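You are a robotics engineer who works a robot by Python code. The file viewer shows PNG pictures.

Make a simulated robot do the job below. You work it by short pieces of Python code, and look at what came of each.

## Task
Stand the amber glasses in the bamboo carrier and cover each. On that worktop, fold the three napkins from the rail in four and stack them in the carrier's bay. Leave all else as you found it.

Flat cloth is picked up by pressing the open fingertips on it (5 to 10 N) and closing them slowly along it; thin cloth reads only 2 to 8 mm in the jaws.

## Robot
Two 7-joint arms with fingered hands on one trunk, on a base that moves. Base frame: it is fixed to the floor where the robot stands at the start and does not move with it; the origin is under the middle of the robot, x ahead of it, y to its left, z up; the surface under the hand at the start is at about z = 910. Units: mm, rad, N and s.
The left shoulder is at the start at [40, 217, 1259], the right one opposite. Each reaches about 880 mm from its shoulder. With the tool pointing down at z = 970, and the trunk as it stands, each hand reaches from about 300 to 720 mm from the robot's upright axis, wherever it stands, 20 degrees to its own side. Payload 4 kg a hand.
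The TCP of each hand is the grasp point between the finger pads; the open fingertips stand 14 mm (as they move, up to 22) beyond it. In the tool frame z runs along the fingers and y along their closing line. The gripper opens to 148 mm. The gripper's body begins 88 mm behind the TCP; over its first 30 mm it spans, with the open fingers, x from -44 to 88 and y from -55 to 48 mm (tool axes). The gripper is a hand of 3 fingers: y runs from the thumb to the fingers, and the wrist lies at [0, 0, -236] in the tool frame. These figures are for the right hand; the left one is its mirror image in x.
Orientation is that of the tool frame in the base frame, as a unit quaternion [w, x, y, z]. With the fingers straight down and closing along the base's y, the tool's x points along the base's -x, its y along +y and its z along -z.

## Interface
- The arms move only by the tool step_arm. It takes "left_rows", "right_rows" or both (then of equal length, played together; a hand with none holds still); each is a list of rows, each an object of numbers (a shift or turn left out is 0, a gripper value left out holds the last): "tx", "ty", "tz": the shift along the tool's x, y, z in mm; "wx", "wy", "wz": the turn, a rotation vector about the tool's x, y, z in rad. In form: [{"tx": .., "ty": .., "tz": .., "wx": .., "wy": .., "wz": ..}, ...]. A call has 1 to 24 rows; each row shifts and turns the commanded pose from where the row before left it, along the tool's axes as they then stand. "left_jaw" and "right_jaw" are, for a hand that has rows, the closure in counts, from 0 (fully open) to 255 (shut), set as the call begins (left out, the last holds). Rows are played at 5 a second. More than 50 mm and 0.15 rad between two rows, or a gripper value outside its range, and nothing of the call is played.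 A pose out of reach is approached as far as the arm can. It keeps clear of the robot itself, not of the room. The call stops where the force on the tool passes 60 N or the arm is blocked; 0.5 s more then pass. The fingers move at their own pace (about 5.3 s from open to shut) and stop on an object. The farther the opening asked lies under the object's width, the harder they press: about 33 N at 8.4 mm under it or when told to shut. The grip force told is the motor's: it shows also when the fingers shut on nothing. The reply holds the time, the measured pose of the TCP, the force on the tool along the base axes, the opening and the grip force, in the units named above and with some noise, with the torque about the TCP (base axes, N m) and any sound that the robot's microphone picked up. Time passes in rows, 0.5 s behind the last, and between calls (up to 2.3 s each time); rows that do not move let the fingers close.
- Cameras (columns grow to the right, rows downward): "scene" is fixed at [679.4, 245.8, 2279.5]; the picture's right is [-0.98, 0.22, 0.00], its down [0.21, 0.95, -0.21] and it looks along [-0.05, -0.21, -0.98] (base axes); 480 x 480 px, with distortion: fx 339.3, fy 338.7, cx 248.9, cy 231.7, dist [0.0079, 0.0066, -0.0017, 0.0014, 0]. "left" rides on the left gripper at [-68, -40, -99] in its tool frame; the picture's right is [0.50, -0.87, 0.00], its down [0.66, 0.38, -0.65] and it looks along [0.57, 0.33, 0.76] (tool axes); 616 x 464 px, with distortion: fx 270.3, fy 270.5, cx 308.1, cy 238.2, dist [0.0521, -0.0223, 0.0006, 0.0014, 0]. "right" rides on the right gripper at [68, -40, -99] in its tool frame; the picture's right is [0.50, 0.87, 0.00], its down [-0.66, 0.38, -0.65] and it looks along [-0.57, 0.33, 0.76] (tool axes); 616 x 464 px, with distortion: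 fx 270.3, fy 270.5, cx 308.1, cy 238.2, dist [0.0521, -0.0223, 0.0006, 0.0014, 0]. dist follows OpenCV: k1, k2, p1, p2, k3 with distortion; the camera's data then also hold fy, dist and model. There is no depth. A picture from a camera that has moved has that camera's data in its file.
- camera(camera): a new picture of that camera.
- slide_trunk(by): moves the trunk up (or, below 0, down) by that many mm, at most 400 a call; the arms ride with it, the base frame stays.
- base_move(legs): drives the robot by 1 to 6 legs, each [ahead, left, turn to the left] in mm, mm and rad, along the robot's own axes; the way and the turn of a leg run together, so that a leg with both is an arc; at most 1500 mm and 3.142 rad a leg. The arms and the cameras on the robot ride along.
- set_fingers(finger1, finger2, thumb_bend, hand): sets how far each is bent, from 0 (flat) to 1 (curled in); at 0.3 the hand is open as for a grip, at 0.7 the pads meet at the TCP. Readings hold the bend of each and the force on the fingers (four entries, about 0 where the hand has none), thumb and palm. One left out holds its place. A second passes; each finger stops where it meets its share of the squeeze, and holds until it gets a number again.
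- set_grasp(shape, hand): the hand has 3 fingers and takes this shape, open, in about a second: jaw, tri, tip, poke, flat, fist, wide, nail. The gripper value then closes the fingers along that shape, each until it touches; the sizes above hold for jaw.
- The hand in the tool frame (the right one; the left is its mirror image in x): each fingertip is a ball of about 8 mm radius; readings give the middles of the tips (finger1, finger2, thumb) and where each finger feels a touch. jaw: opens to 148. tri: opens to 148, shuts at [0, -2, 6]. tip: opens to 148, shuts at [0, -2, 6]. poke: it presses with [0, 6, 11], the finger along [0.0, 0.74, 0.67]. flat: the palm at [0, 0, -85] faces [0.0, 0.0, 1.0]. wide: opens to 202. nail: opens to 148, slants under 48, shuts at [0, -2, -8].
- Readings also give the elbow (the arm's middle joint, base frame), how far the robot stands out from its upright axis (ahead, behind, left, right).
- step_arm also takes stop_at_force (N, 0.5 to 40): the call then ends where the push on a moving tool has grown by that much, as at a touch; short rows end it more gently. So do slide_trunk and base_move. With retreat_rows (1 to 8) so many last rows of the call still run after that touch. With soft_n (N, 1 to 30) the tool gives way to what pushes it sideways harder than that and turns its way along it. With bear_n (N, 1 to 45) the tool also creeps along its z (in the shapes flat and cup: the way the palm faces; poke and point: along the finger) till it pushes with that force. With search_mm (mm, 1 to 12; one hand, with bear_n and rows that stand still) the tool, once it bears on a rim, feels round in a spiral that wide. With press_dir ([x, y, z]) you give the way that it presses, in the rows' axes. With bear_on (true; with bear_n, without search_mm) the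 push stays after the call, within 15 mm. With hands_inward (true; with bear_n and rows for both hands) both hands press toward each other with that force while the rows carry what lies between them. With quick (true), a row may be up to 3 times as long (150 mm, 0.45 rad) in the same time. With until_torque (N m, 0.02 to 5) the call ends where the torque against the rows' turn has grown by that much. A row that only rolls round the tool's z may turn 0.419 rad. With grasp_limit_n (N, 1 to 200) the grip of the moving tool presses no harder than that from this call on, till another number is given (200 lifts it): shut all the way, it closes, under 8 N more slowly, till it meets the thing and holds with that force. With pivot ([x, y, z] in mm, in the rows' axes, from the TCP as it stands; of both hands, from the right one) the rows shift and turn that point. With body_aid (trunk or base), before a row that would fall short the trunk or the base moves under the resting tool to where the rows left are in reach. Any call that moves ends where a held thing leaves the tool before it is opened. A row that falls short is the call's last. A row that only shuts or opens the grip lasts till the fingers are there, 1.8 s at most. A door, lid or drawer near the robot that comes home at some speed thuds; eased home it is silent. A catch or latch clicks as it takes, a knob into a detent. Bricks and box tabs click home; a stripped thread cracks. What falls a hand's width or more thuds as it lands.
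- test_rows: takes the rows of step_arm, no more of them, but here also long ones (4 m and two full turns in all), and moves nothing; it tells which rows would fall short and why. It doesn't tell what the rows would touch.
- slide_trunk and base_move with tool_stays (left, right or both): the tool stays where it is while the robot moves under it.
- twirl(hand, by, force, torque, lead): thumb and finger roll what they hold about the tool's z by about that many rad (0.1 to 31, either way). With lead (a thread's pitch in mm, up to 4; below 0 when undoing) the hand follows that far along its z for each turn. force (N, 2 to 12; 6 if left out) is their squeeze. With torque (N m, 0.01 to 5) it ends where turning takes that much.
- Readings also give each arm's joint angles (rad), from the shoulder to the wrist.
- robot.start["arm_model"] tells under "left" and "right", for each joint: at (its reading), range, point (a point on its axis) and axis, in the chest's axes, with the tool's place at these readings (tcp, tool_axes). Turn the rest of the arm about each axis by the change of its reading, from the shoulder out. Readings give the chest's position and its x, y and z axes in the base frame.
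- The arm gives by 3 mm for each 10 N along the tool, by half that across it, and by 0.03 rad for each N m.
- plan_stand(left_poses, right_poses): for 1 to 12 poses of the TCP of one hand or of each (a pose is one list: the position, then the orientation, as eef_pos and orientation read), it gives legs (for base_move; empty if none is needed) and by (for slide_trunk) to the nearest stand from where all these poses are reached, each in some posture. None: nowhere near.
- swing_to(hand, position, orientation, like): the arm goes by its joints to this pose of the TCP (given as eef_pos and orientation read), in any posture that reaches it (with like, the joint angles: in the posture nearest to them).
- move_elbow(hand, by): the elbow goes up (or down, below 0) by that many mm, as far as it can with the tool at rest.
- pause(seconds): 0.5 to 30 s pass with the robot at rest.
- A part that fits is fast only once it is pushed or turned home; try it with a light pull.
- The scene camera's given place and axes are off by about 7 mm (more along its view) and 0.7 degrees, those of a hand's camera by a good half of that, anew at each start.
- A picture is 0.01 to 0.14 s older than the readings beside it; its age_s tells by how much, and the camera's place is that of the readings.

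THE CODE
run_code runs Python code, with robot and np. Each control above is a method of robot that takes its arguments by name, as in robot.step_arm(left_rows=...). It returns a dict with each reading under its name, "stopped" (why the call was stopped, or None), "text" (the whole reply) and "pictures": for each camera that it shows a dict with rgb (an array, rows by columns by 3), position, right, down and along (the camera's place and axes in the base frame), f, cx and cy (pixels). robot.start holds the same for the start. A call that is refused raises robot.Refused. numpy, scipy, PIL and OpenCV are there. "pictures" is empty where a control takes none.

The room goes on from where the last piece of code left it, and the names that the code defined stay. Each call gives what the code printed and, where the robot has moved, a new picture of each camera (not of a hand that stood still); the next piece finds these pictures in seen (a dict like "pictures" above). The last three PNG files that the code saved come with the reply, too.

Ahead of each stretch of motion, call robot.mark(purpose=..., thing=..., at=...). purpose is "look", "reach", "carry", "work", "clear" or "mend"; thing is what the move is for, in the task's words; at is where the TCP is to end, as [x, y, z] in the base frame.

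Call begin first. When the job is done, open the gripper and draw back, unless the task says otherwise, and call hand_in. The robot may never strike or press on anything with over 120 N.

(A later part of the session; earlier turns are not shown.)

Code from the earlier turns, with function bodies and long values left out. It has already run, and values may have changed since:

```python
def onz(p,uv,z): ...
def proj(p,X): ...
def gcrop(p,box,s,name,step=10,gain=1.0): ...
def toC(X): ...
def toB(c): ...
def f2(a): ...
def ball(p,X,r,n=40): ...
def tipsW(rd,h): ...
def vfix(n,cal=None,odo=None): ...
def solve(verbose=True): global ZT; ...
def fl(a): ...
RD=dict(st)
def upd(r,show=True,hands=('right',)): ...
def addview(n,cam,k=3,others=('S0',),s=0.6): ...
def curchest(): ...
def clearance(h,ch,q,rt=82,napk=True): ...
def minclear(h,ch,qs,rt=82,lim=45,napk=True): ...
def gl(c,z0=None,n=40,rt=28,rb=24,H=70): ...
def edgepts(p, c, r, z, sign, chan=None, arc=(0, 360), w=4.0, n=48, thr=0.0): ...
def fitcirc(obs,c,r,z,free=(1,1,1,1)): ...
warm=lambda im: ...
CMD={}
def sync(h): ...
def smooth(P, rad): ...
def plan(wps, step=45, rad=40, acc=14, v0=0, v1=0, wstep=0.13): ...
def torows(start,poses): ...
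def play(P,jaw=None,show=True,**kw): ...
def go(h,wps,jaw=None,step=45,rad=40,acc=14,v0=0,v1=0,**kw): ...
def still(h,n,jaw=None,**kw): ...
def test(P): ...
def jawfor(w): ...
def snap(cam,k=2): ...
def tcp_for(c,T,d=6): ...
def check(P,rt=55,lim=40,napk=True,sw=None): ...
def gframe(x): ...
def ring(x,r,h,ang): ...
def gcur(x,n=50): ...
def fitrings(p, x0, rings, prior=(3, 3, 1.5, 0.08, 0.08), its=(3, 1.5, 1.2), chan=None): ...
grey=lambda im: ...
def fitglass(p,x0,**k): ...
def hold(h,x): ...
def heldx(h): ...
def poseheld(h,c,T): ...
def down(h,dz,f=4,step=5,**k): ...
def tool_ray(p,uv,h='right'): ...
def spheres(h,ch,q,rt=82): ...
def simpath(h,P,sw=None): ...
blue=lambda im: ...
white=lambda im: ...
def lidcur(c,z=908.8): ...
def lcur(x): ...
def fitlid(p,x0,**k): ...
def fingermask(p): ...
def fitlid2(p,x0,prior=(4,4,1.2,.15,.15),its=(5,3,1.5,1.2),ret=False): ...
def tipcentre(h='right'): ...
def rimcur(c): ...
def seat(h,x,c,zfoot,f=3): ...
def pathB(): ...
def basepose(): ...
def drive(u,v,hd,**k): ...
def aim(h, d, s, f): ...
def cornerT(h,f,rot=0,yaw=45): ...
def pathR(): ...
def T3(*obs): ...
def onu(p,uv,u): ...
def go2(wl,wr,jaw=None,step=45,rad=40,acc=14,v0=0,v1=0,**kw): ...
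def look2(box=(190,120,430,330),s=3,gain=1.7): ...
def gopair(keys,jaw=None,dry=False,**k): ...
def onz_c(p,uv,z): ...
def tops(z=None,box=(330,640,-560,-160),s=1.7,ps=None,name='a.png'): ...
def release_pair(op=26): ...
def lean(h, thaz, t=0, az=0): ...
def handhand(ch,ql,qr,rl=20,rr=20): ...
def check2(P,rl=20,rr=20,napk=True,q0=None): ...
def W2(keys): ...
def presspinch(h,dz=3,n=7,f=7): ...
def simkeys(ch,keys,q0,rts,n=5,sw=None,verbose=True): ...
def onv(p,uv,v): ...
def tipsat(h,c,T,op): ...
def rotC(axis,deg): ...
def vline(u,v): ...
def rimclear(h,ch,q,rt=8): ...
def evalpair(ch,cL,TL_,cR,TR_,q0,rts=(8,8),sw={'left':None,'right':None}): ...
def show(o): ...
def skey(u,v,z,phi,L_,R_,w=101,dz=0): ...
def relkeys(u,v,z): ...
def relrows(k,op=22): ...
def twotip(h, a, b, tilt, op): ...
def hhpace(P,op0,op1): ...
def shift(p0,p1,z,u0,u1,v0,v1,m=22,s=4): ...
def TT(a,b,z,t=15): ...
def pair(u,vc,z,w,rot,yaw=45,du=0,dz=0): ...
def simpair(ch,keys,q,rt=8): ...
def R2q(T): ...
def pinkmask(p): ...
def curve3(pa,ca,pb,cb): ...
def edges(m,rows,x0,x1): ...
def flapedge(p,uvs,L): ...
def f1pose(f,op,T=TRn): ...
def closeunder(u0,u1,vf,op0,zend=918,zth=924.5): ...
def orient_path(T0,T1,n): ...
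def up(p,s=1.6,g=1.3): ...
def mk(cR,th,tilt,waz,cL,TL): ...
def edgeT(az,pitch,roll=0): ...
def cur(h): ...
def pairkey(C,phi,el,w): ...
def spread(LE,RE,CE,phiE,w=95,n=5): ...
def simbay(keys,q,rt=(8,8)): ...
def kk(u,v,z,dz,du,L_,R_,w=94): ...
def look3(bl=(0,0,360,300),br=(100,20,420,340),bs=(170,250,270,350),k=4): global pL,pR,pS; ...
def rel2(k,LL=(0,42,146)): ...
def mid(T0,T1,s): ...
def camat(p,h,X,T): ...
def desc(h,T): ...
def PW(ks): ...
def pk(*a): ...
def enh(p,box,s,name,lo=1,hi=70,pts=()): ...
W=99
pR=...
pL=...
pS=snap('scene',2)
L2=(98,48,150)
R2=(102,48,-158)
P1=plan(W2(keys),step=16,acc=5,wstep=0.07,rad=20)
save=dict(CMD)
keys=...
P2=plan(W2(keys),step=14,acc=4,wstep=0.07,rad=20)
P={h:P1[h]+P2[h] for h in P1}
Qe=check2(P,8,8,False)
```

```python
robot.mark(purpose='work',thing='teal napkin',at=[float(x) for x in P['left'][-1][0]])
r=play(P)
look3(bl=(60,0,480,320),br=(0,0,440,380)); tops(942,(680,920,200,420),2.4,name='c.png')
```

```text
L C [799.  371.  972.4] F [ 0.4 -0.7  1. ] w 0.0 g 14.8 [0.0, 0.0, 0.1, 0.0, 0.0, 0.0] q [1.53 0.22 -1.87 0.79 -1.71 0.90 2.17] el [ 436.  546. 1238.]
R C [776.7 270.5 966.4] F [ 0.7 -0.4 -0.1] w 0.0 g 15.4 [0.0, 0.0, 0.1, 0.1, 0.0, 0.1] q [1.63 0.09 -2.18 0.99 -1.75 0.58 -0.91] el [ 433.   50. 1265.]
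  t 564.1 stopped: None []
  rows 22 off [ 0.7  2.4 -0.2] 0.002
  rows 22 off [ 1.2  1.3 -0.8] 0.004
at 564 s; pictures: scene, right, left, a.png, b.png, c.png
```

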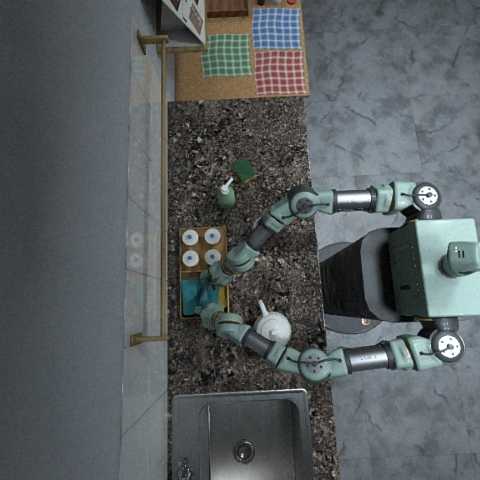

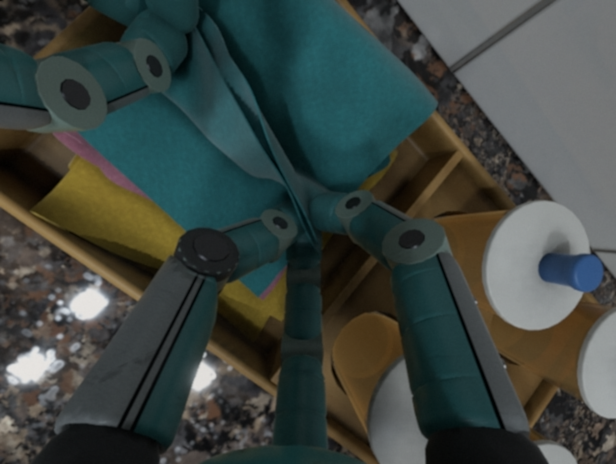

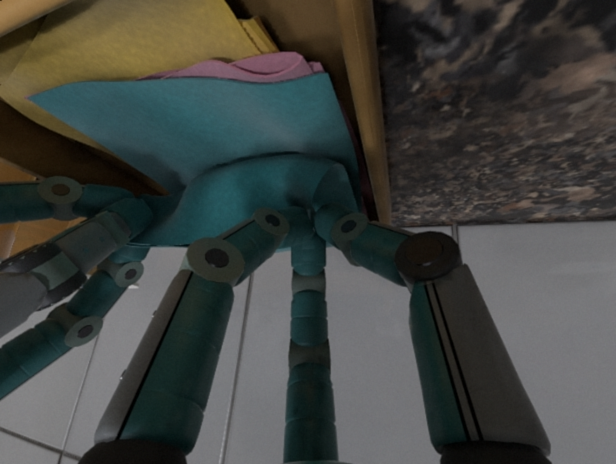

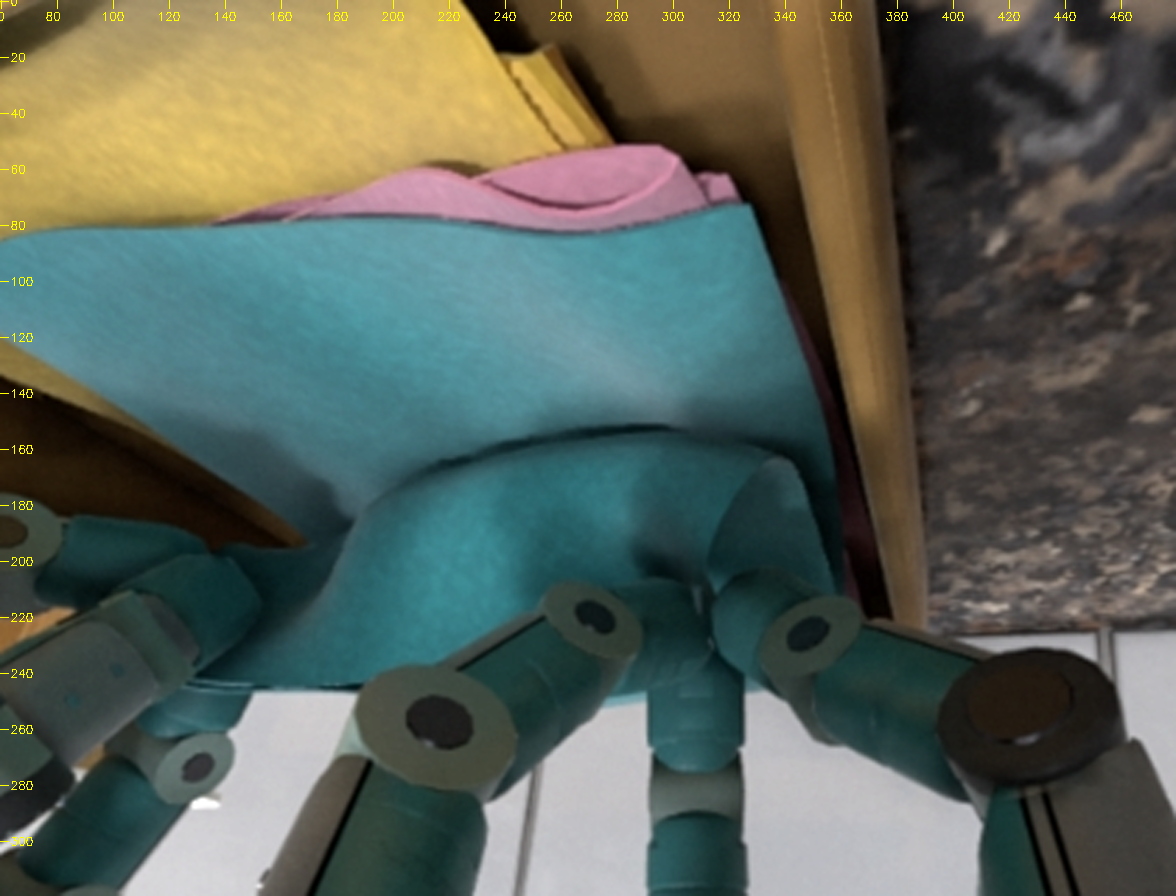

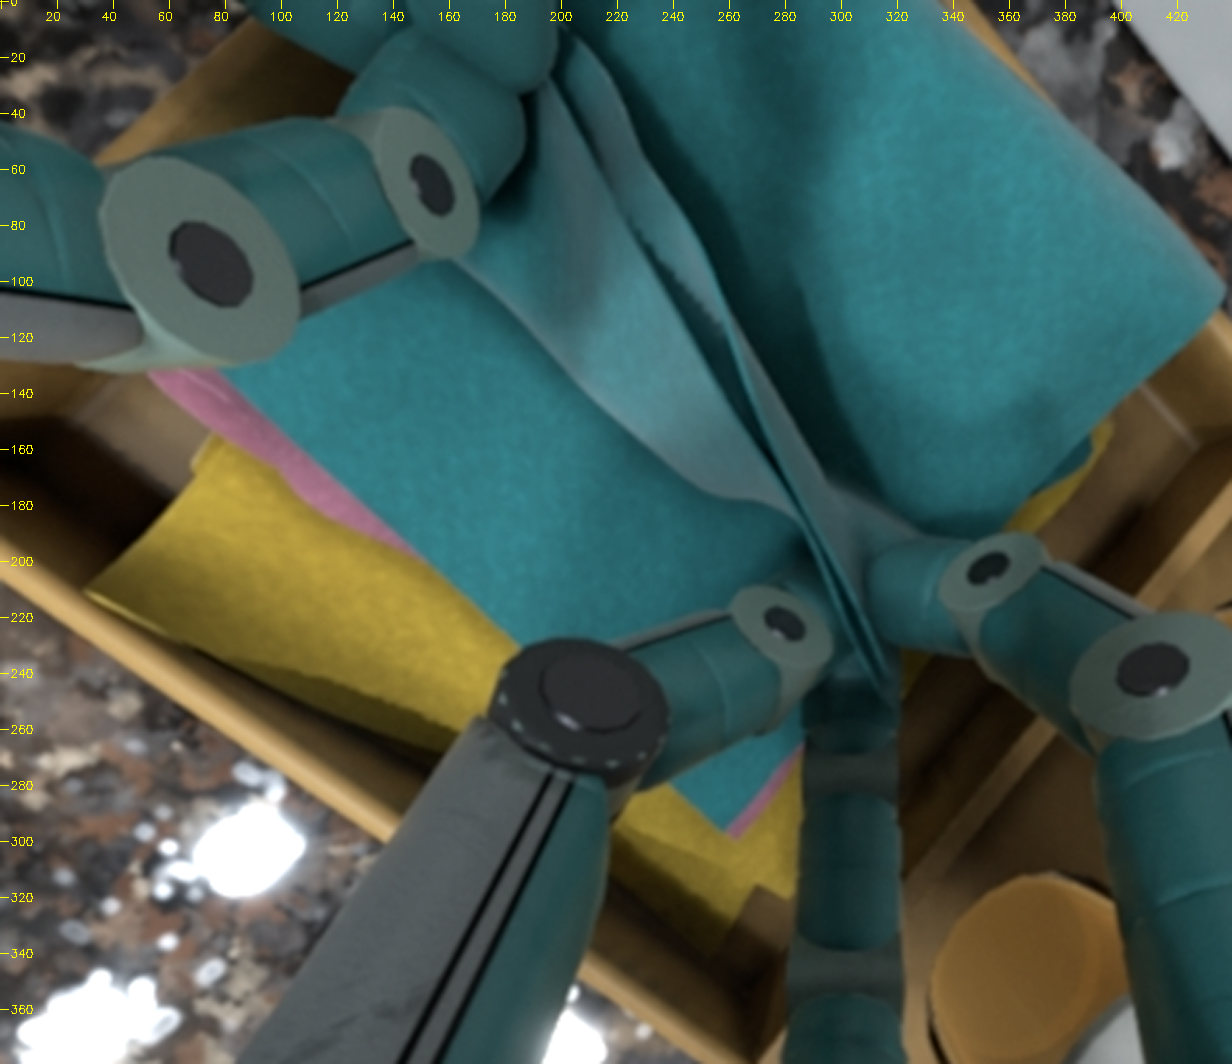

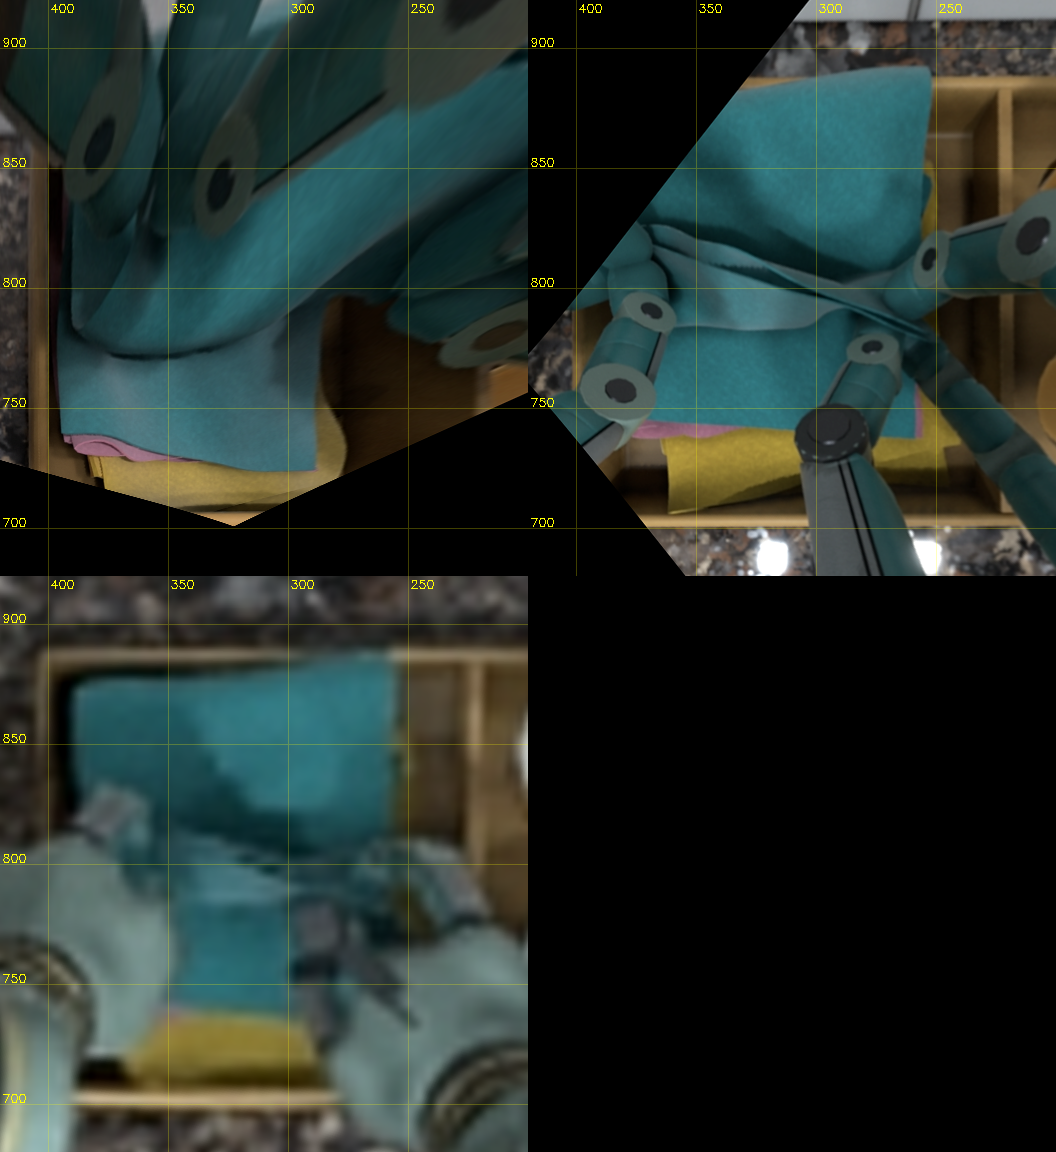

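```python
gcrop(pS,(172,268,232,322),16,'a.png',gain=1.7,step=5)
T3((pR,(259,297)),(pL,(29,98)))
s=proj(pS,toB([887,257,942])); print(s); T3((pR,(437,103)),(pS,tuple(s)))
print('E left',[toC(onz(pL,(328,72),z)).round(1) for z in(930,935,940)])
print('belly',[toC(onz(pL,uv,z)).round(1) for uv,z in[((290,152),940),((340,163),945),((215,167),936)]])
print('right edge',[onv(pR,uv,256).round() for uv in[(437,103),(405,135),(372,170),(345,188)]])
print(toC(tipsW(RD,'left')),toC(tipsW(RD,'right')))
```

```text
[735.1 254.3 923.1] [1. 1.]
[180.  280.3]
[885.2 256.5 949.6] [1.2 1.2]
E left [array([749.2, 391.3, 930. ]), array([745.1, 392.7, 935. ]), array([741. , 394.1, 940. ])]
belly [array([773.9, 368.9, 940. ]), array([778.7, 390. , 945. ]), array([783.4, 322.4, 936. ])]
right edge [array([883., 256., 952.]), array([861., 256., 945.]), array([835., 256., 939.]), array([825., 256., 915.])]
[[797.8 365.4 965.9]
 [806.8 366.7 969.8]
 [801.4 379.6 963.1]] [[790.5 267.  967. ]
 [778.1 266.6 956.6]
 [779.7 275.  960.8]]
at 564 s; pictures: a.png
```

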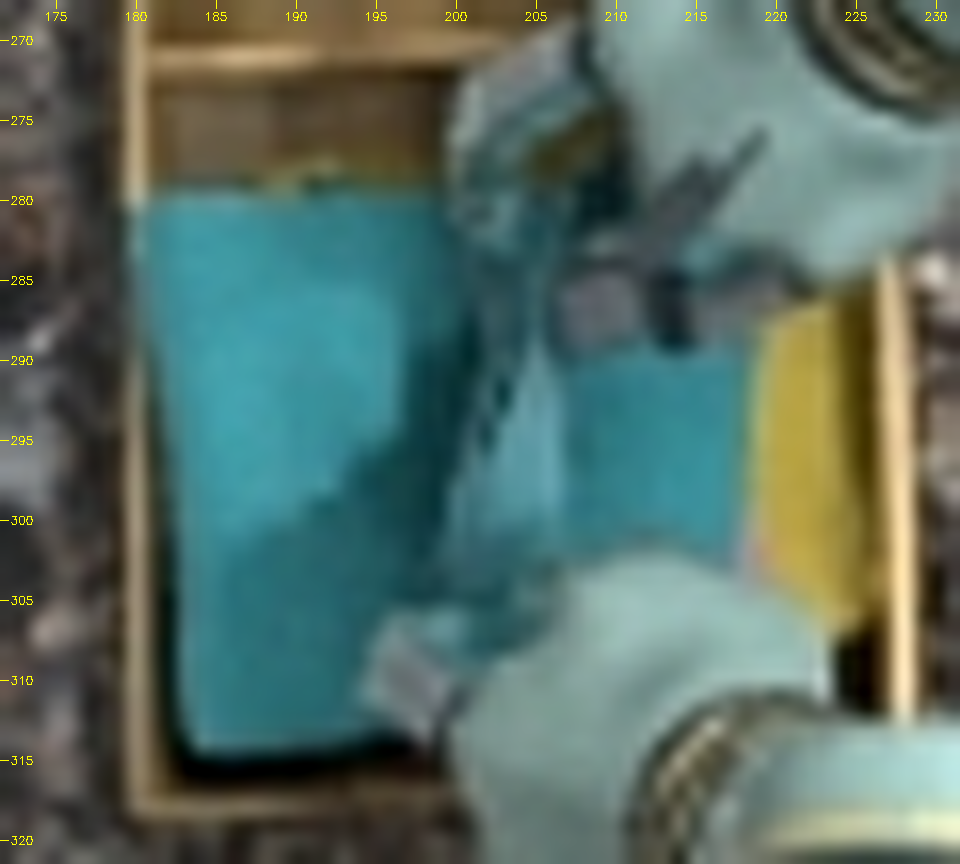

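```python
kf=skey(761,320,957,87,(105,31,155),(110,38,-155),w=W,dz=3)
P=plan(W2([skey(776,320,963,82,(104,31,155),(108,38,-155),w=W,dz=6),kf]),step=9,acc=4); Qe=check2(P,8,8,False); print([rimclear(h,curchest(),Qe[h],rt) for h in Qe for rt in(8,20)])
robot.mark(purpose='work',thing='teal napkin',at=[float(x) for x in P['left'][-1][0]])
r=play(P)
look3(bl=(60,0,480,320),br=(0,0,440,380)); tops(942,(680,920,200,420),2.4,name='c.png')
```

```text
left ik 0.1 [1.57 0.31 -1.94 1.05 -1.84 0.86 2.47] max|q7| 2.47 min q6 0.86 {'teapot': (38, 'cam', 6)}
right ik 0.1 [1.65 0.11 -2.22 1.09 -1.83 0.56 -0.84] max|q7| 0.93 min q6 0.56 {'w4': (14, 'fing', 0), 'w4k': (36, 'fing', 0)}
hands (20, 'fing', 'fing', 2)
[(19, 'fing'), (8, 'fing'), (20, 'fing'), (16, 'fing')]
L C [761.3 373.  963.6] F [ 0.3 -0.7  1.1] w 0.0 g 15.1 [0.1, 0.1, 0.0, 0.0, 0.0, 0.1] q [1.60 0.32 -1.98 1.09 -1.81 0.83 2.49] el [ 429.  581. 1257.]
R C [756.1 270.2 959.7] F [ 0.3 -0.5  0. ] w 0.0 g 15.0 [0.0, 0.0, 0.0, 0.0, 0.0, 0.0] q [1.65 0.12 -2.19 1.11 -1.89 0.59 -0.81] el [ 432.   39. 1272.]
  t 566.0 stopped: None []
  rows 7 off [ 0.5  2.3 -0. ] 0.005
  rows 7 off [ 1.   1.2 -0.5] 0.005
at 566 s; pictures: scene, right, left, a.png, b.png, c.png
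```

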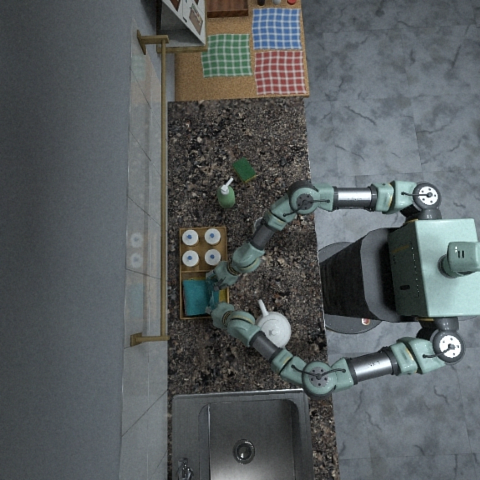

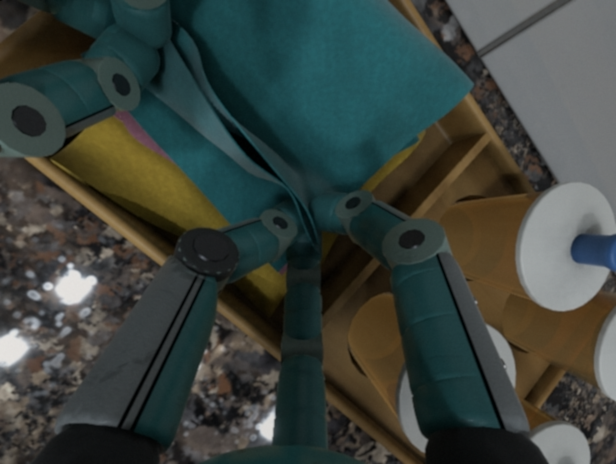

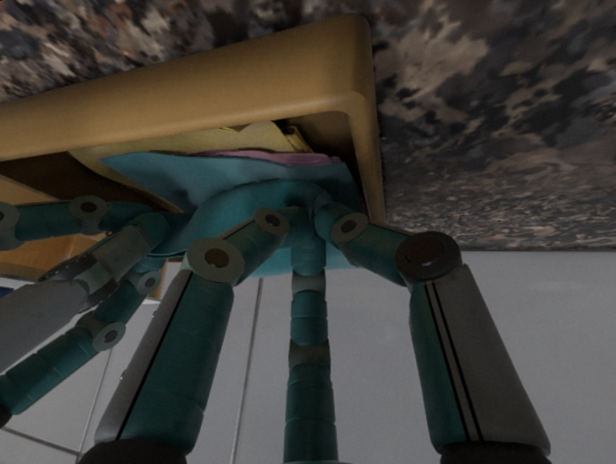

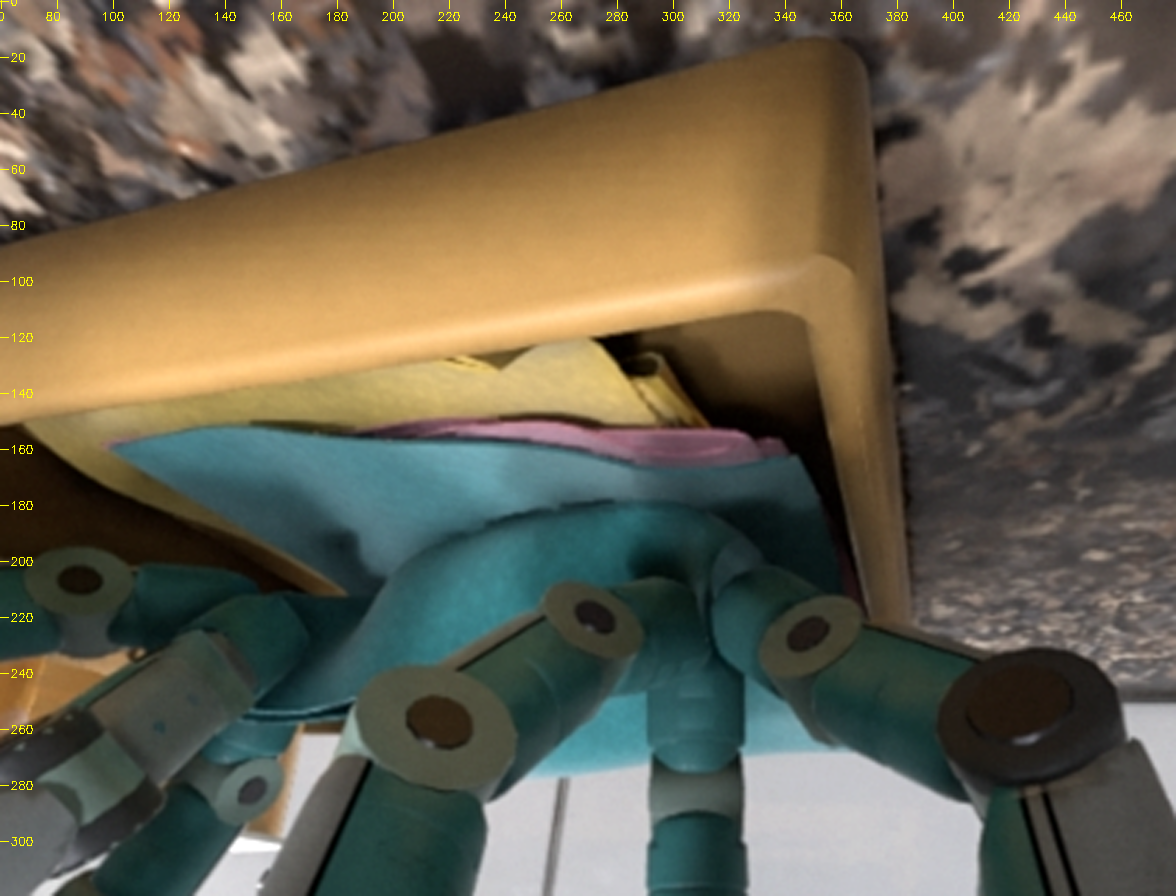

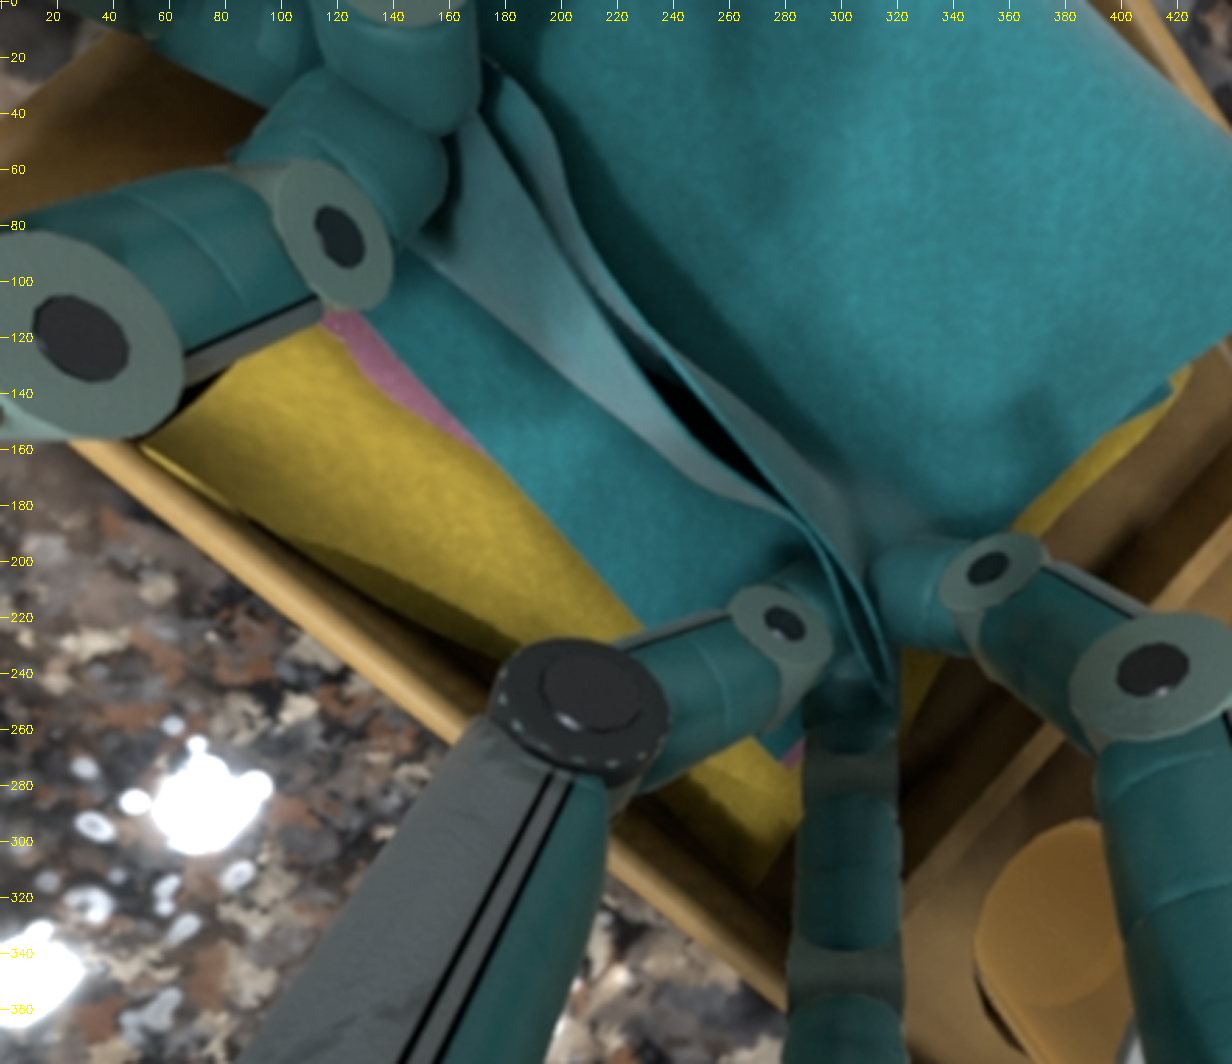

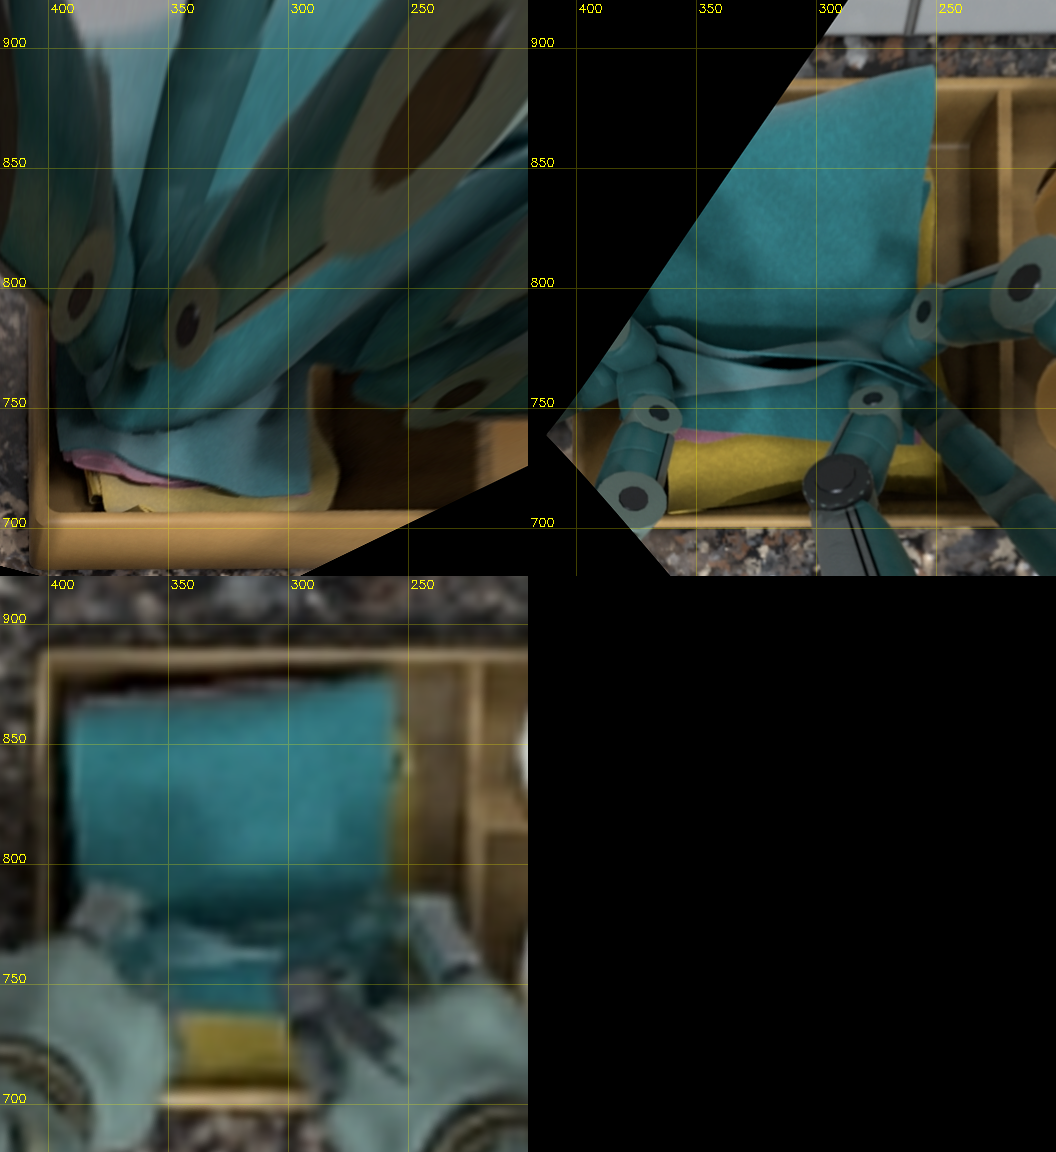

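```python
TLf=lean('left',103,32,154)
P=plan({'left':[(toB(tcp_for([772,369,964],TLf)),TLf),(toB(tcp_for([787,367,963],TLf)),TLf)]},step=8,acc=4,rad=8); check2(P,8,8,False)
robot.mark(purpose='mend',thing='teal napkin',at=[float(x) for x in P['left'][-1][0]])
r=play(P)
look3(bl=(60,0,480,320),br=(0,0,440,380)); tops(942,(680,920,200,420),2.4,name='c.png')
```

```text
left ik 0.2 [1.55 0.25 -1.93 0.89 -1.71 0.85 2.28] max|q7| 2.46 min q6 0.83 {'teapot': (39, 'cam', 0)}
right ik 0.1 [1.64 0.12 -2.19 1.09 -1.86 0.59 -0.85] max|q7| 0.85 min q6 0.59 {'w4': (22, 'fing', 0)}
hands (21, 'fing', 'fing', 0)
L C [784.  370.9 968. ] F [-0.3 -0.4  1. ] w 0.0 g 14.7 [0.0, 0.0, 0.1, 0.0, 0.0, 0.0] q [1.56 0.27 -1.93 0.93 -1.73 0.84 2.31] el [ 433.  564. 1246.]
  t 567.8 stopped: None []
  rows 6 off [-0.1  2.5 -0.1] 0.007
at 568 s; pictures: scene, left, a.png, b.png, c.png
```

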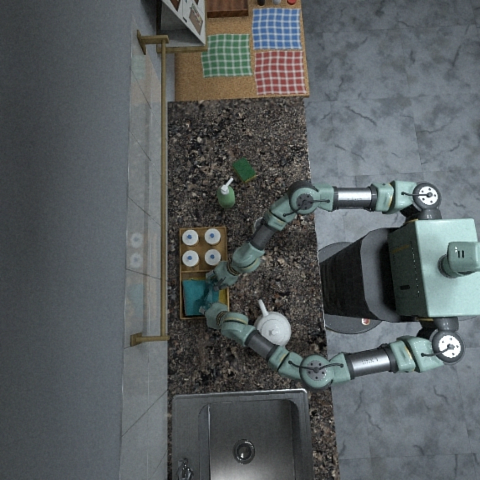

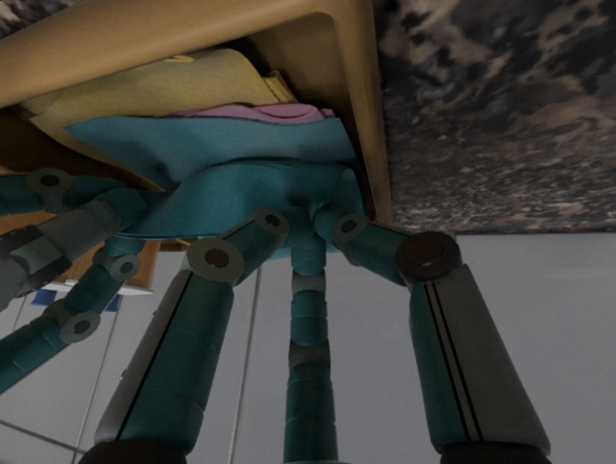

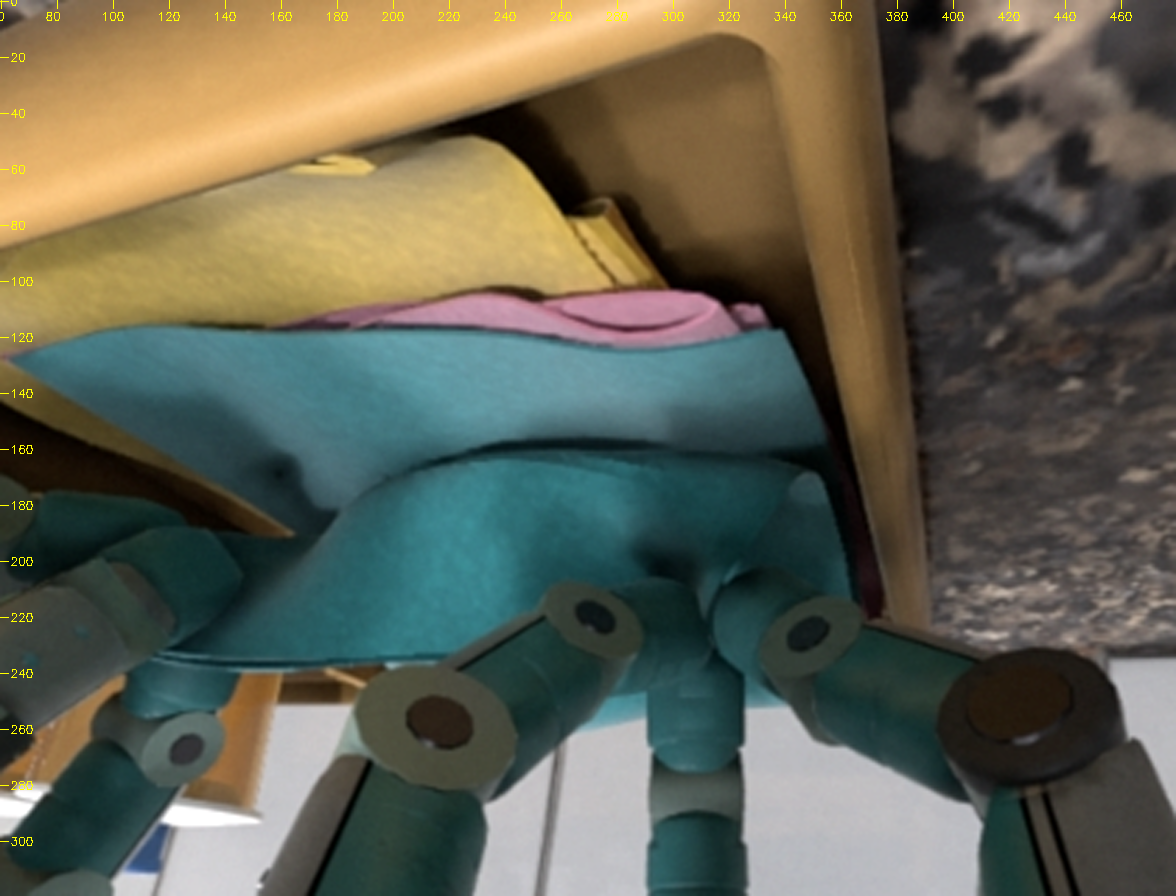

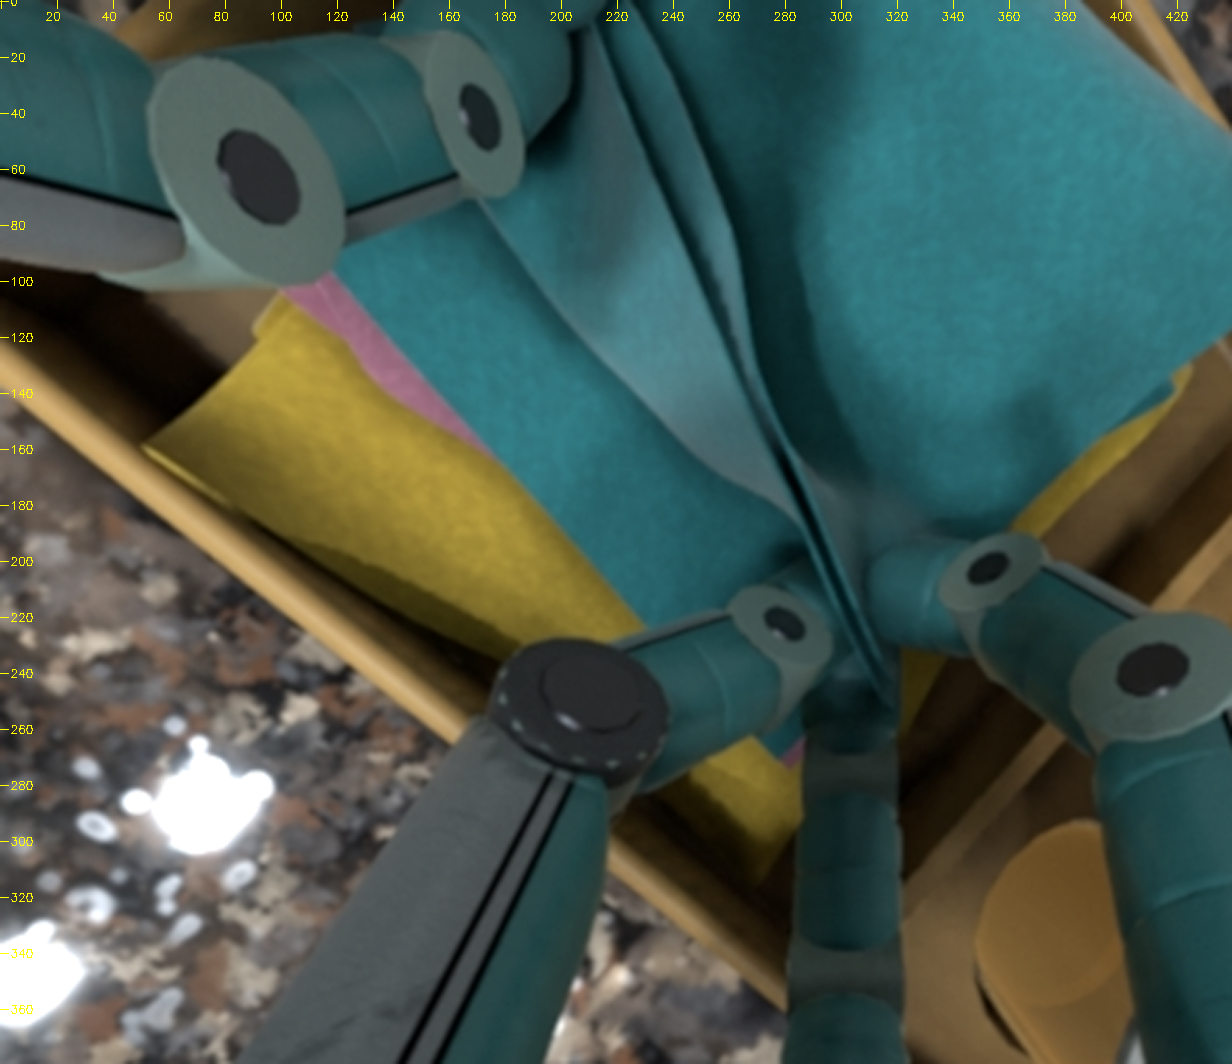

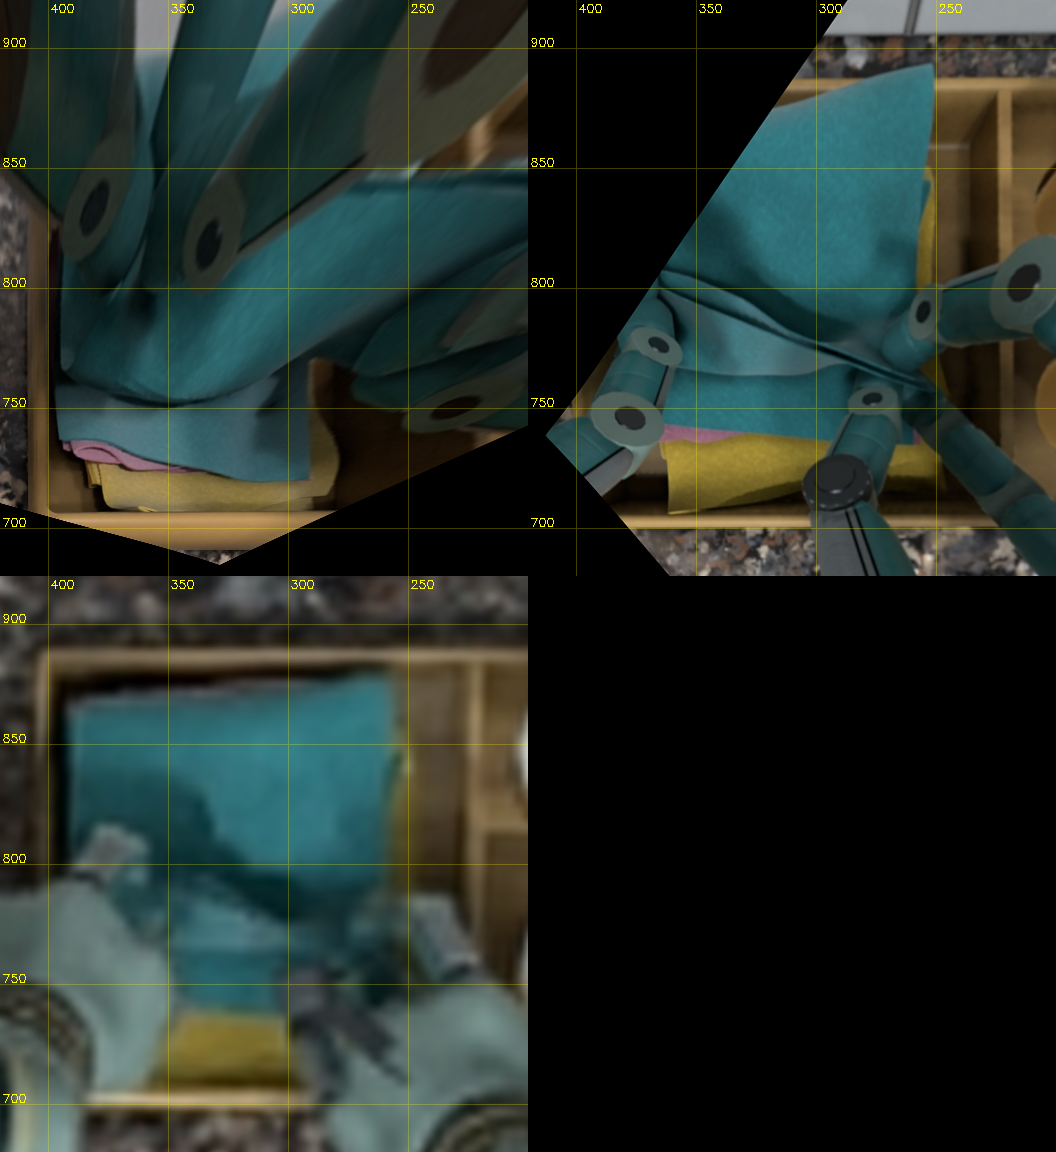

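```python
up_=[skey(803,322,988,77,(104,36,155),(107,41,-156),w=100,dz=9),skey(830,324,1016,83,(104,42,156),(107,45,-158),w=100,dz=10),skey(853,325,1044,85,(103,49,156),(106,51,-160),w=100,dz=11)]
dn_=[skey(831,327,1012,82,(104,42,156),(107,45,-158),w=101,dz=10),skey(807,328,985,77,(103,36,154),(106,41,-156),w=102,dz=9),skey(791,329,968,73,(102,33,153),(105,39,-155),w=103,dz=9),skey(782,329,961,69,(101,32,152),(104,38,-155),w=103,dz=9)]
P1=plan(W2(up_),step=16,acc=5,wstep=0.07,rad=20)
save=dict(CMD); CMD['left']=P1['left'][-1]; CMD['right']=P1['right'][-1]
P2=plan(W2(dn_),step=14,acc=4,wstep=0.07,rad=20); CMD.update(save)
P={h:P1[h]+P2[h] for h in P1}; print(len(P['left'])); Qe=check2(P,8,8,False); print([rimclear(h,curchest(),Qe[h],rt) for h in Qe for rt in(8,20)],dn_[-1][0],dn_[-1][2])
robot.mark(purpose='mend',thing='teal napkin',at=[float(x) for x in P['left'][-1][0]])
r=play(P)
look3(bl=(60,0,480,320),br=(0,0,480,380)); tops(942,(680,920,200,420),2.4,name='c.png')
```

```text
23
left ik 0.2 [1.53 0.22 -1.88 0.75 -1.63 0.89 2.07] max|q7| 2.27 min q6 0.64 {}
right ik 0.2 [1.63 0.09 -2.17 1.04 -1.82 0.61 -0.80] max|q7| 1.08 min q6 0.51 {'w4': (12, 'fing', 3), 'w4k': (32, 'fing', 4)}
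hands (22, 'fing', 'fing', 3)
[(20, 'fing'), (13, 'fing'), (20, 'fing'), (16, 'fing')] [800.5 377.1 965.5] [763.5 280.9 956.5]
L C [798.3 381.1 970.4] F [-0.  -1.   1.6] w 0.0 g 15.0 [0.0, 0.1, 0.0, 0.0, 0.1, 0.0] q [1.53 0.25 -1.87 0.80 -1.66 0.89 2.10] el [ 434.  555. 1237.]
R C [761.6 280.6 960.6] F [ 0.6  0.5 -0.4] w 0.0 g 15.2 [0.0, 0.0, 0.0, 0.1, 0.0, 0.0] q [1.63 0.10 -2.16 1.05 -1.86 0.62 -0.78] el [ 433.   50. 1265.]
  t 572.8 stopped: None []
  rows 23 off [ 0.6  2.5 -0.2] 0.004
  rows 23 off [ 1.4  1.3 -0.6] 0.002
at 573 s; pictures: scene, right, left, a.png, b.png, c.png
```

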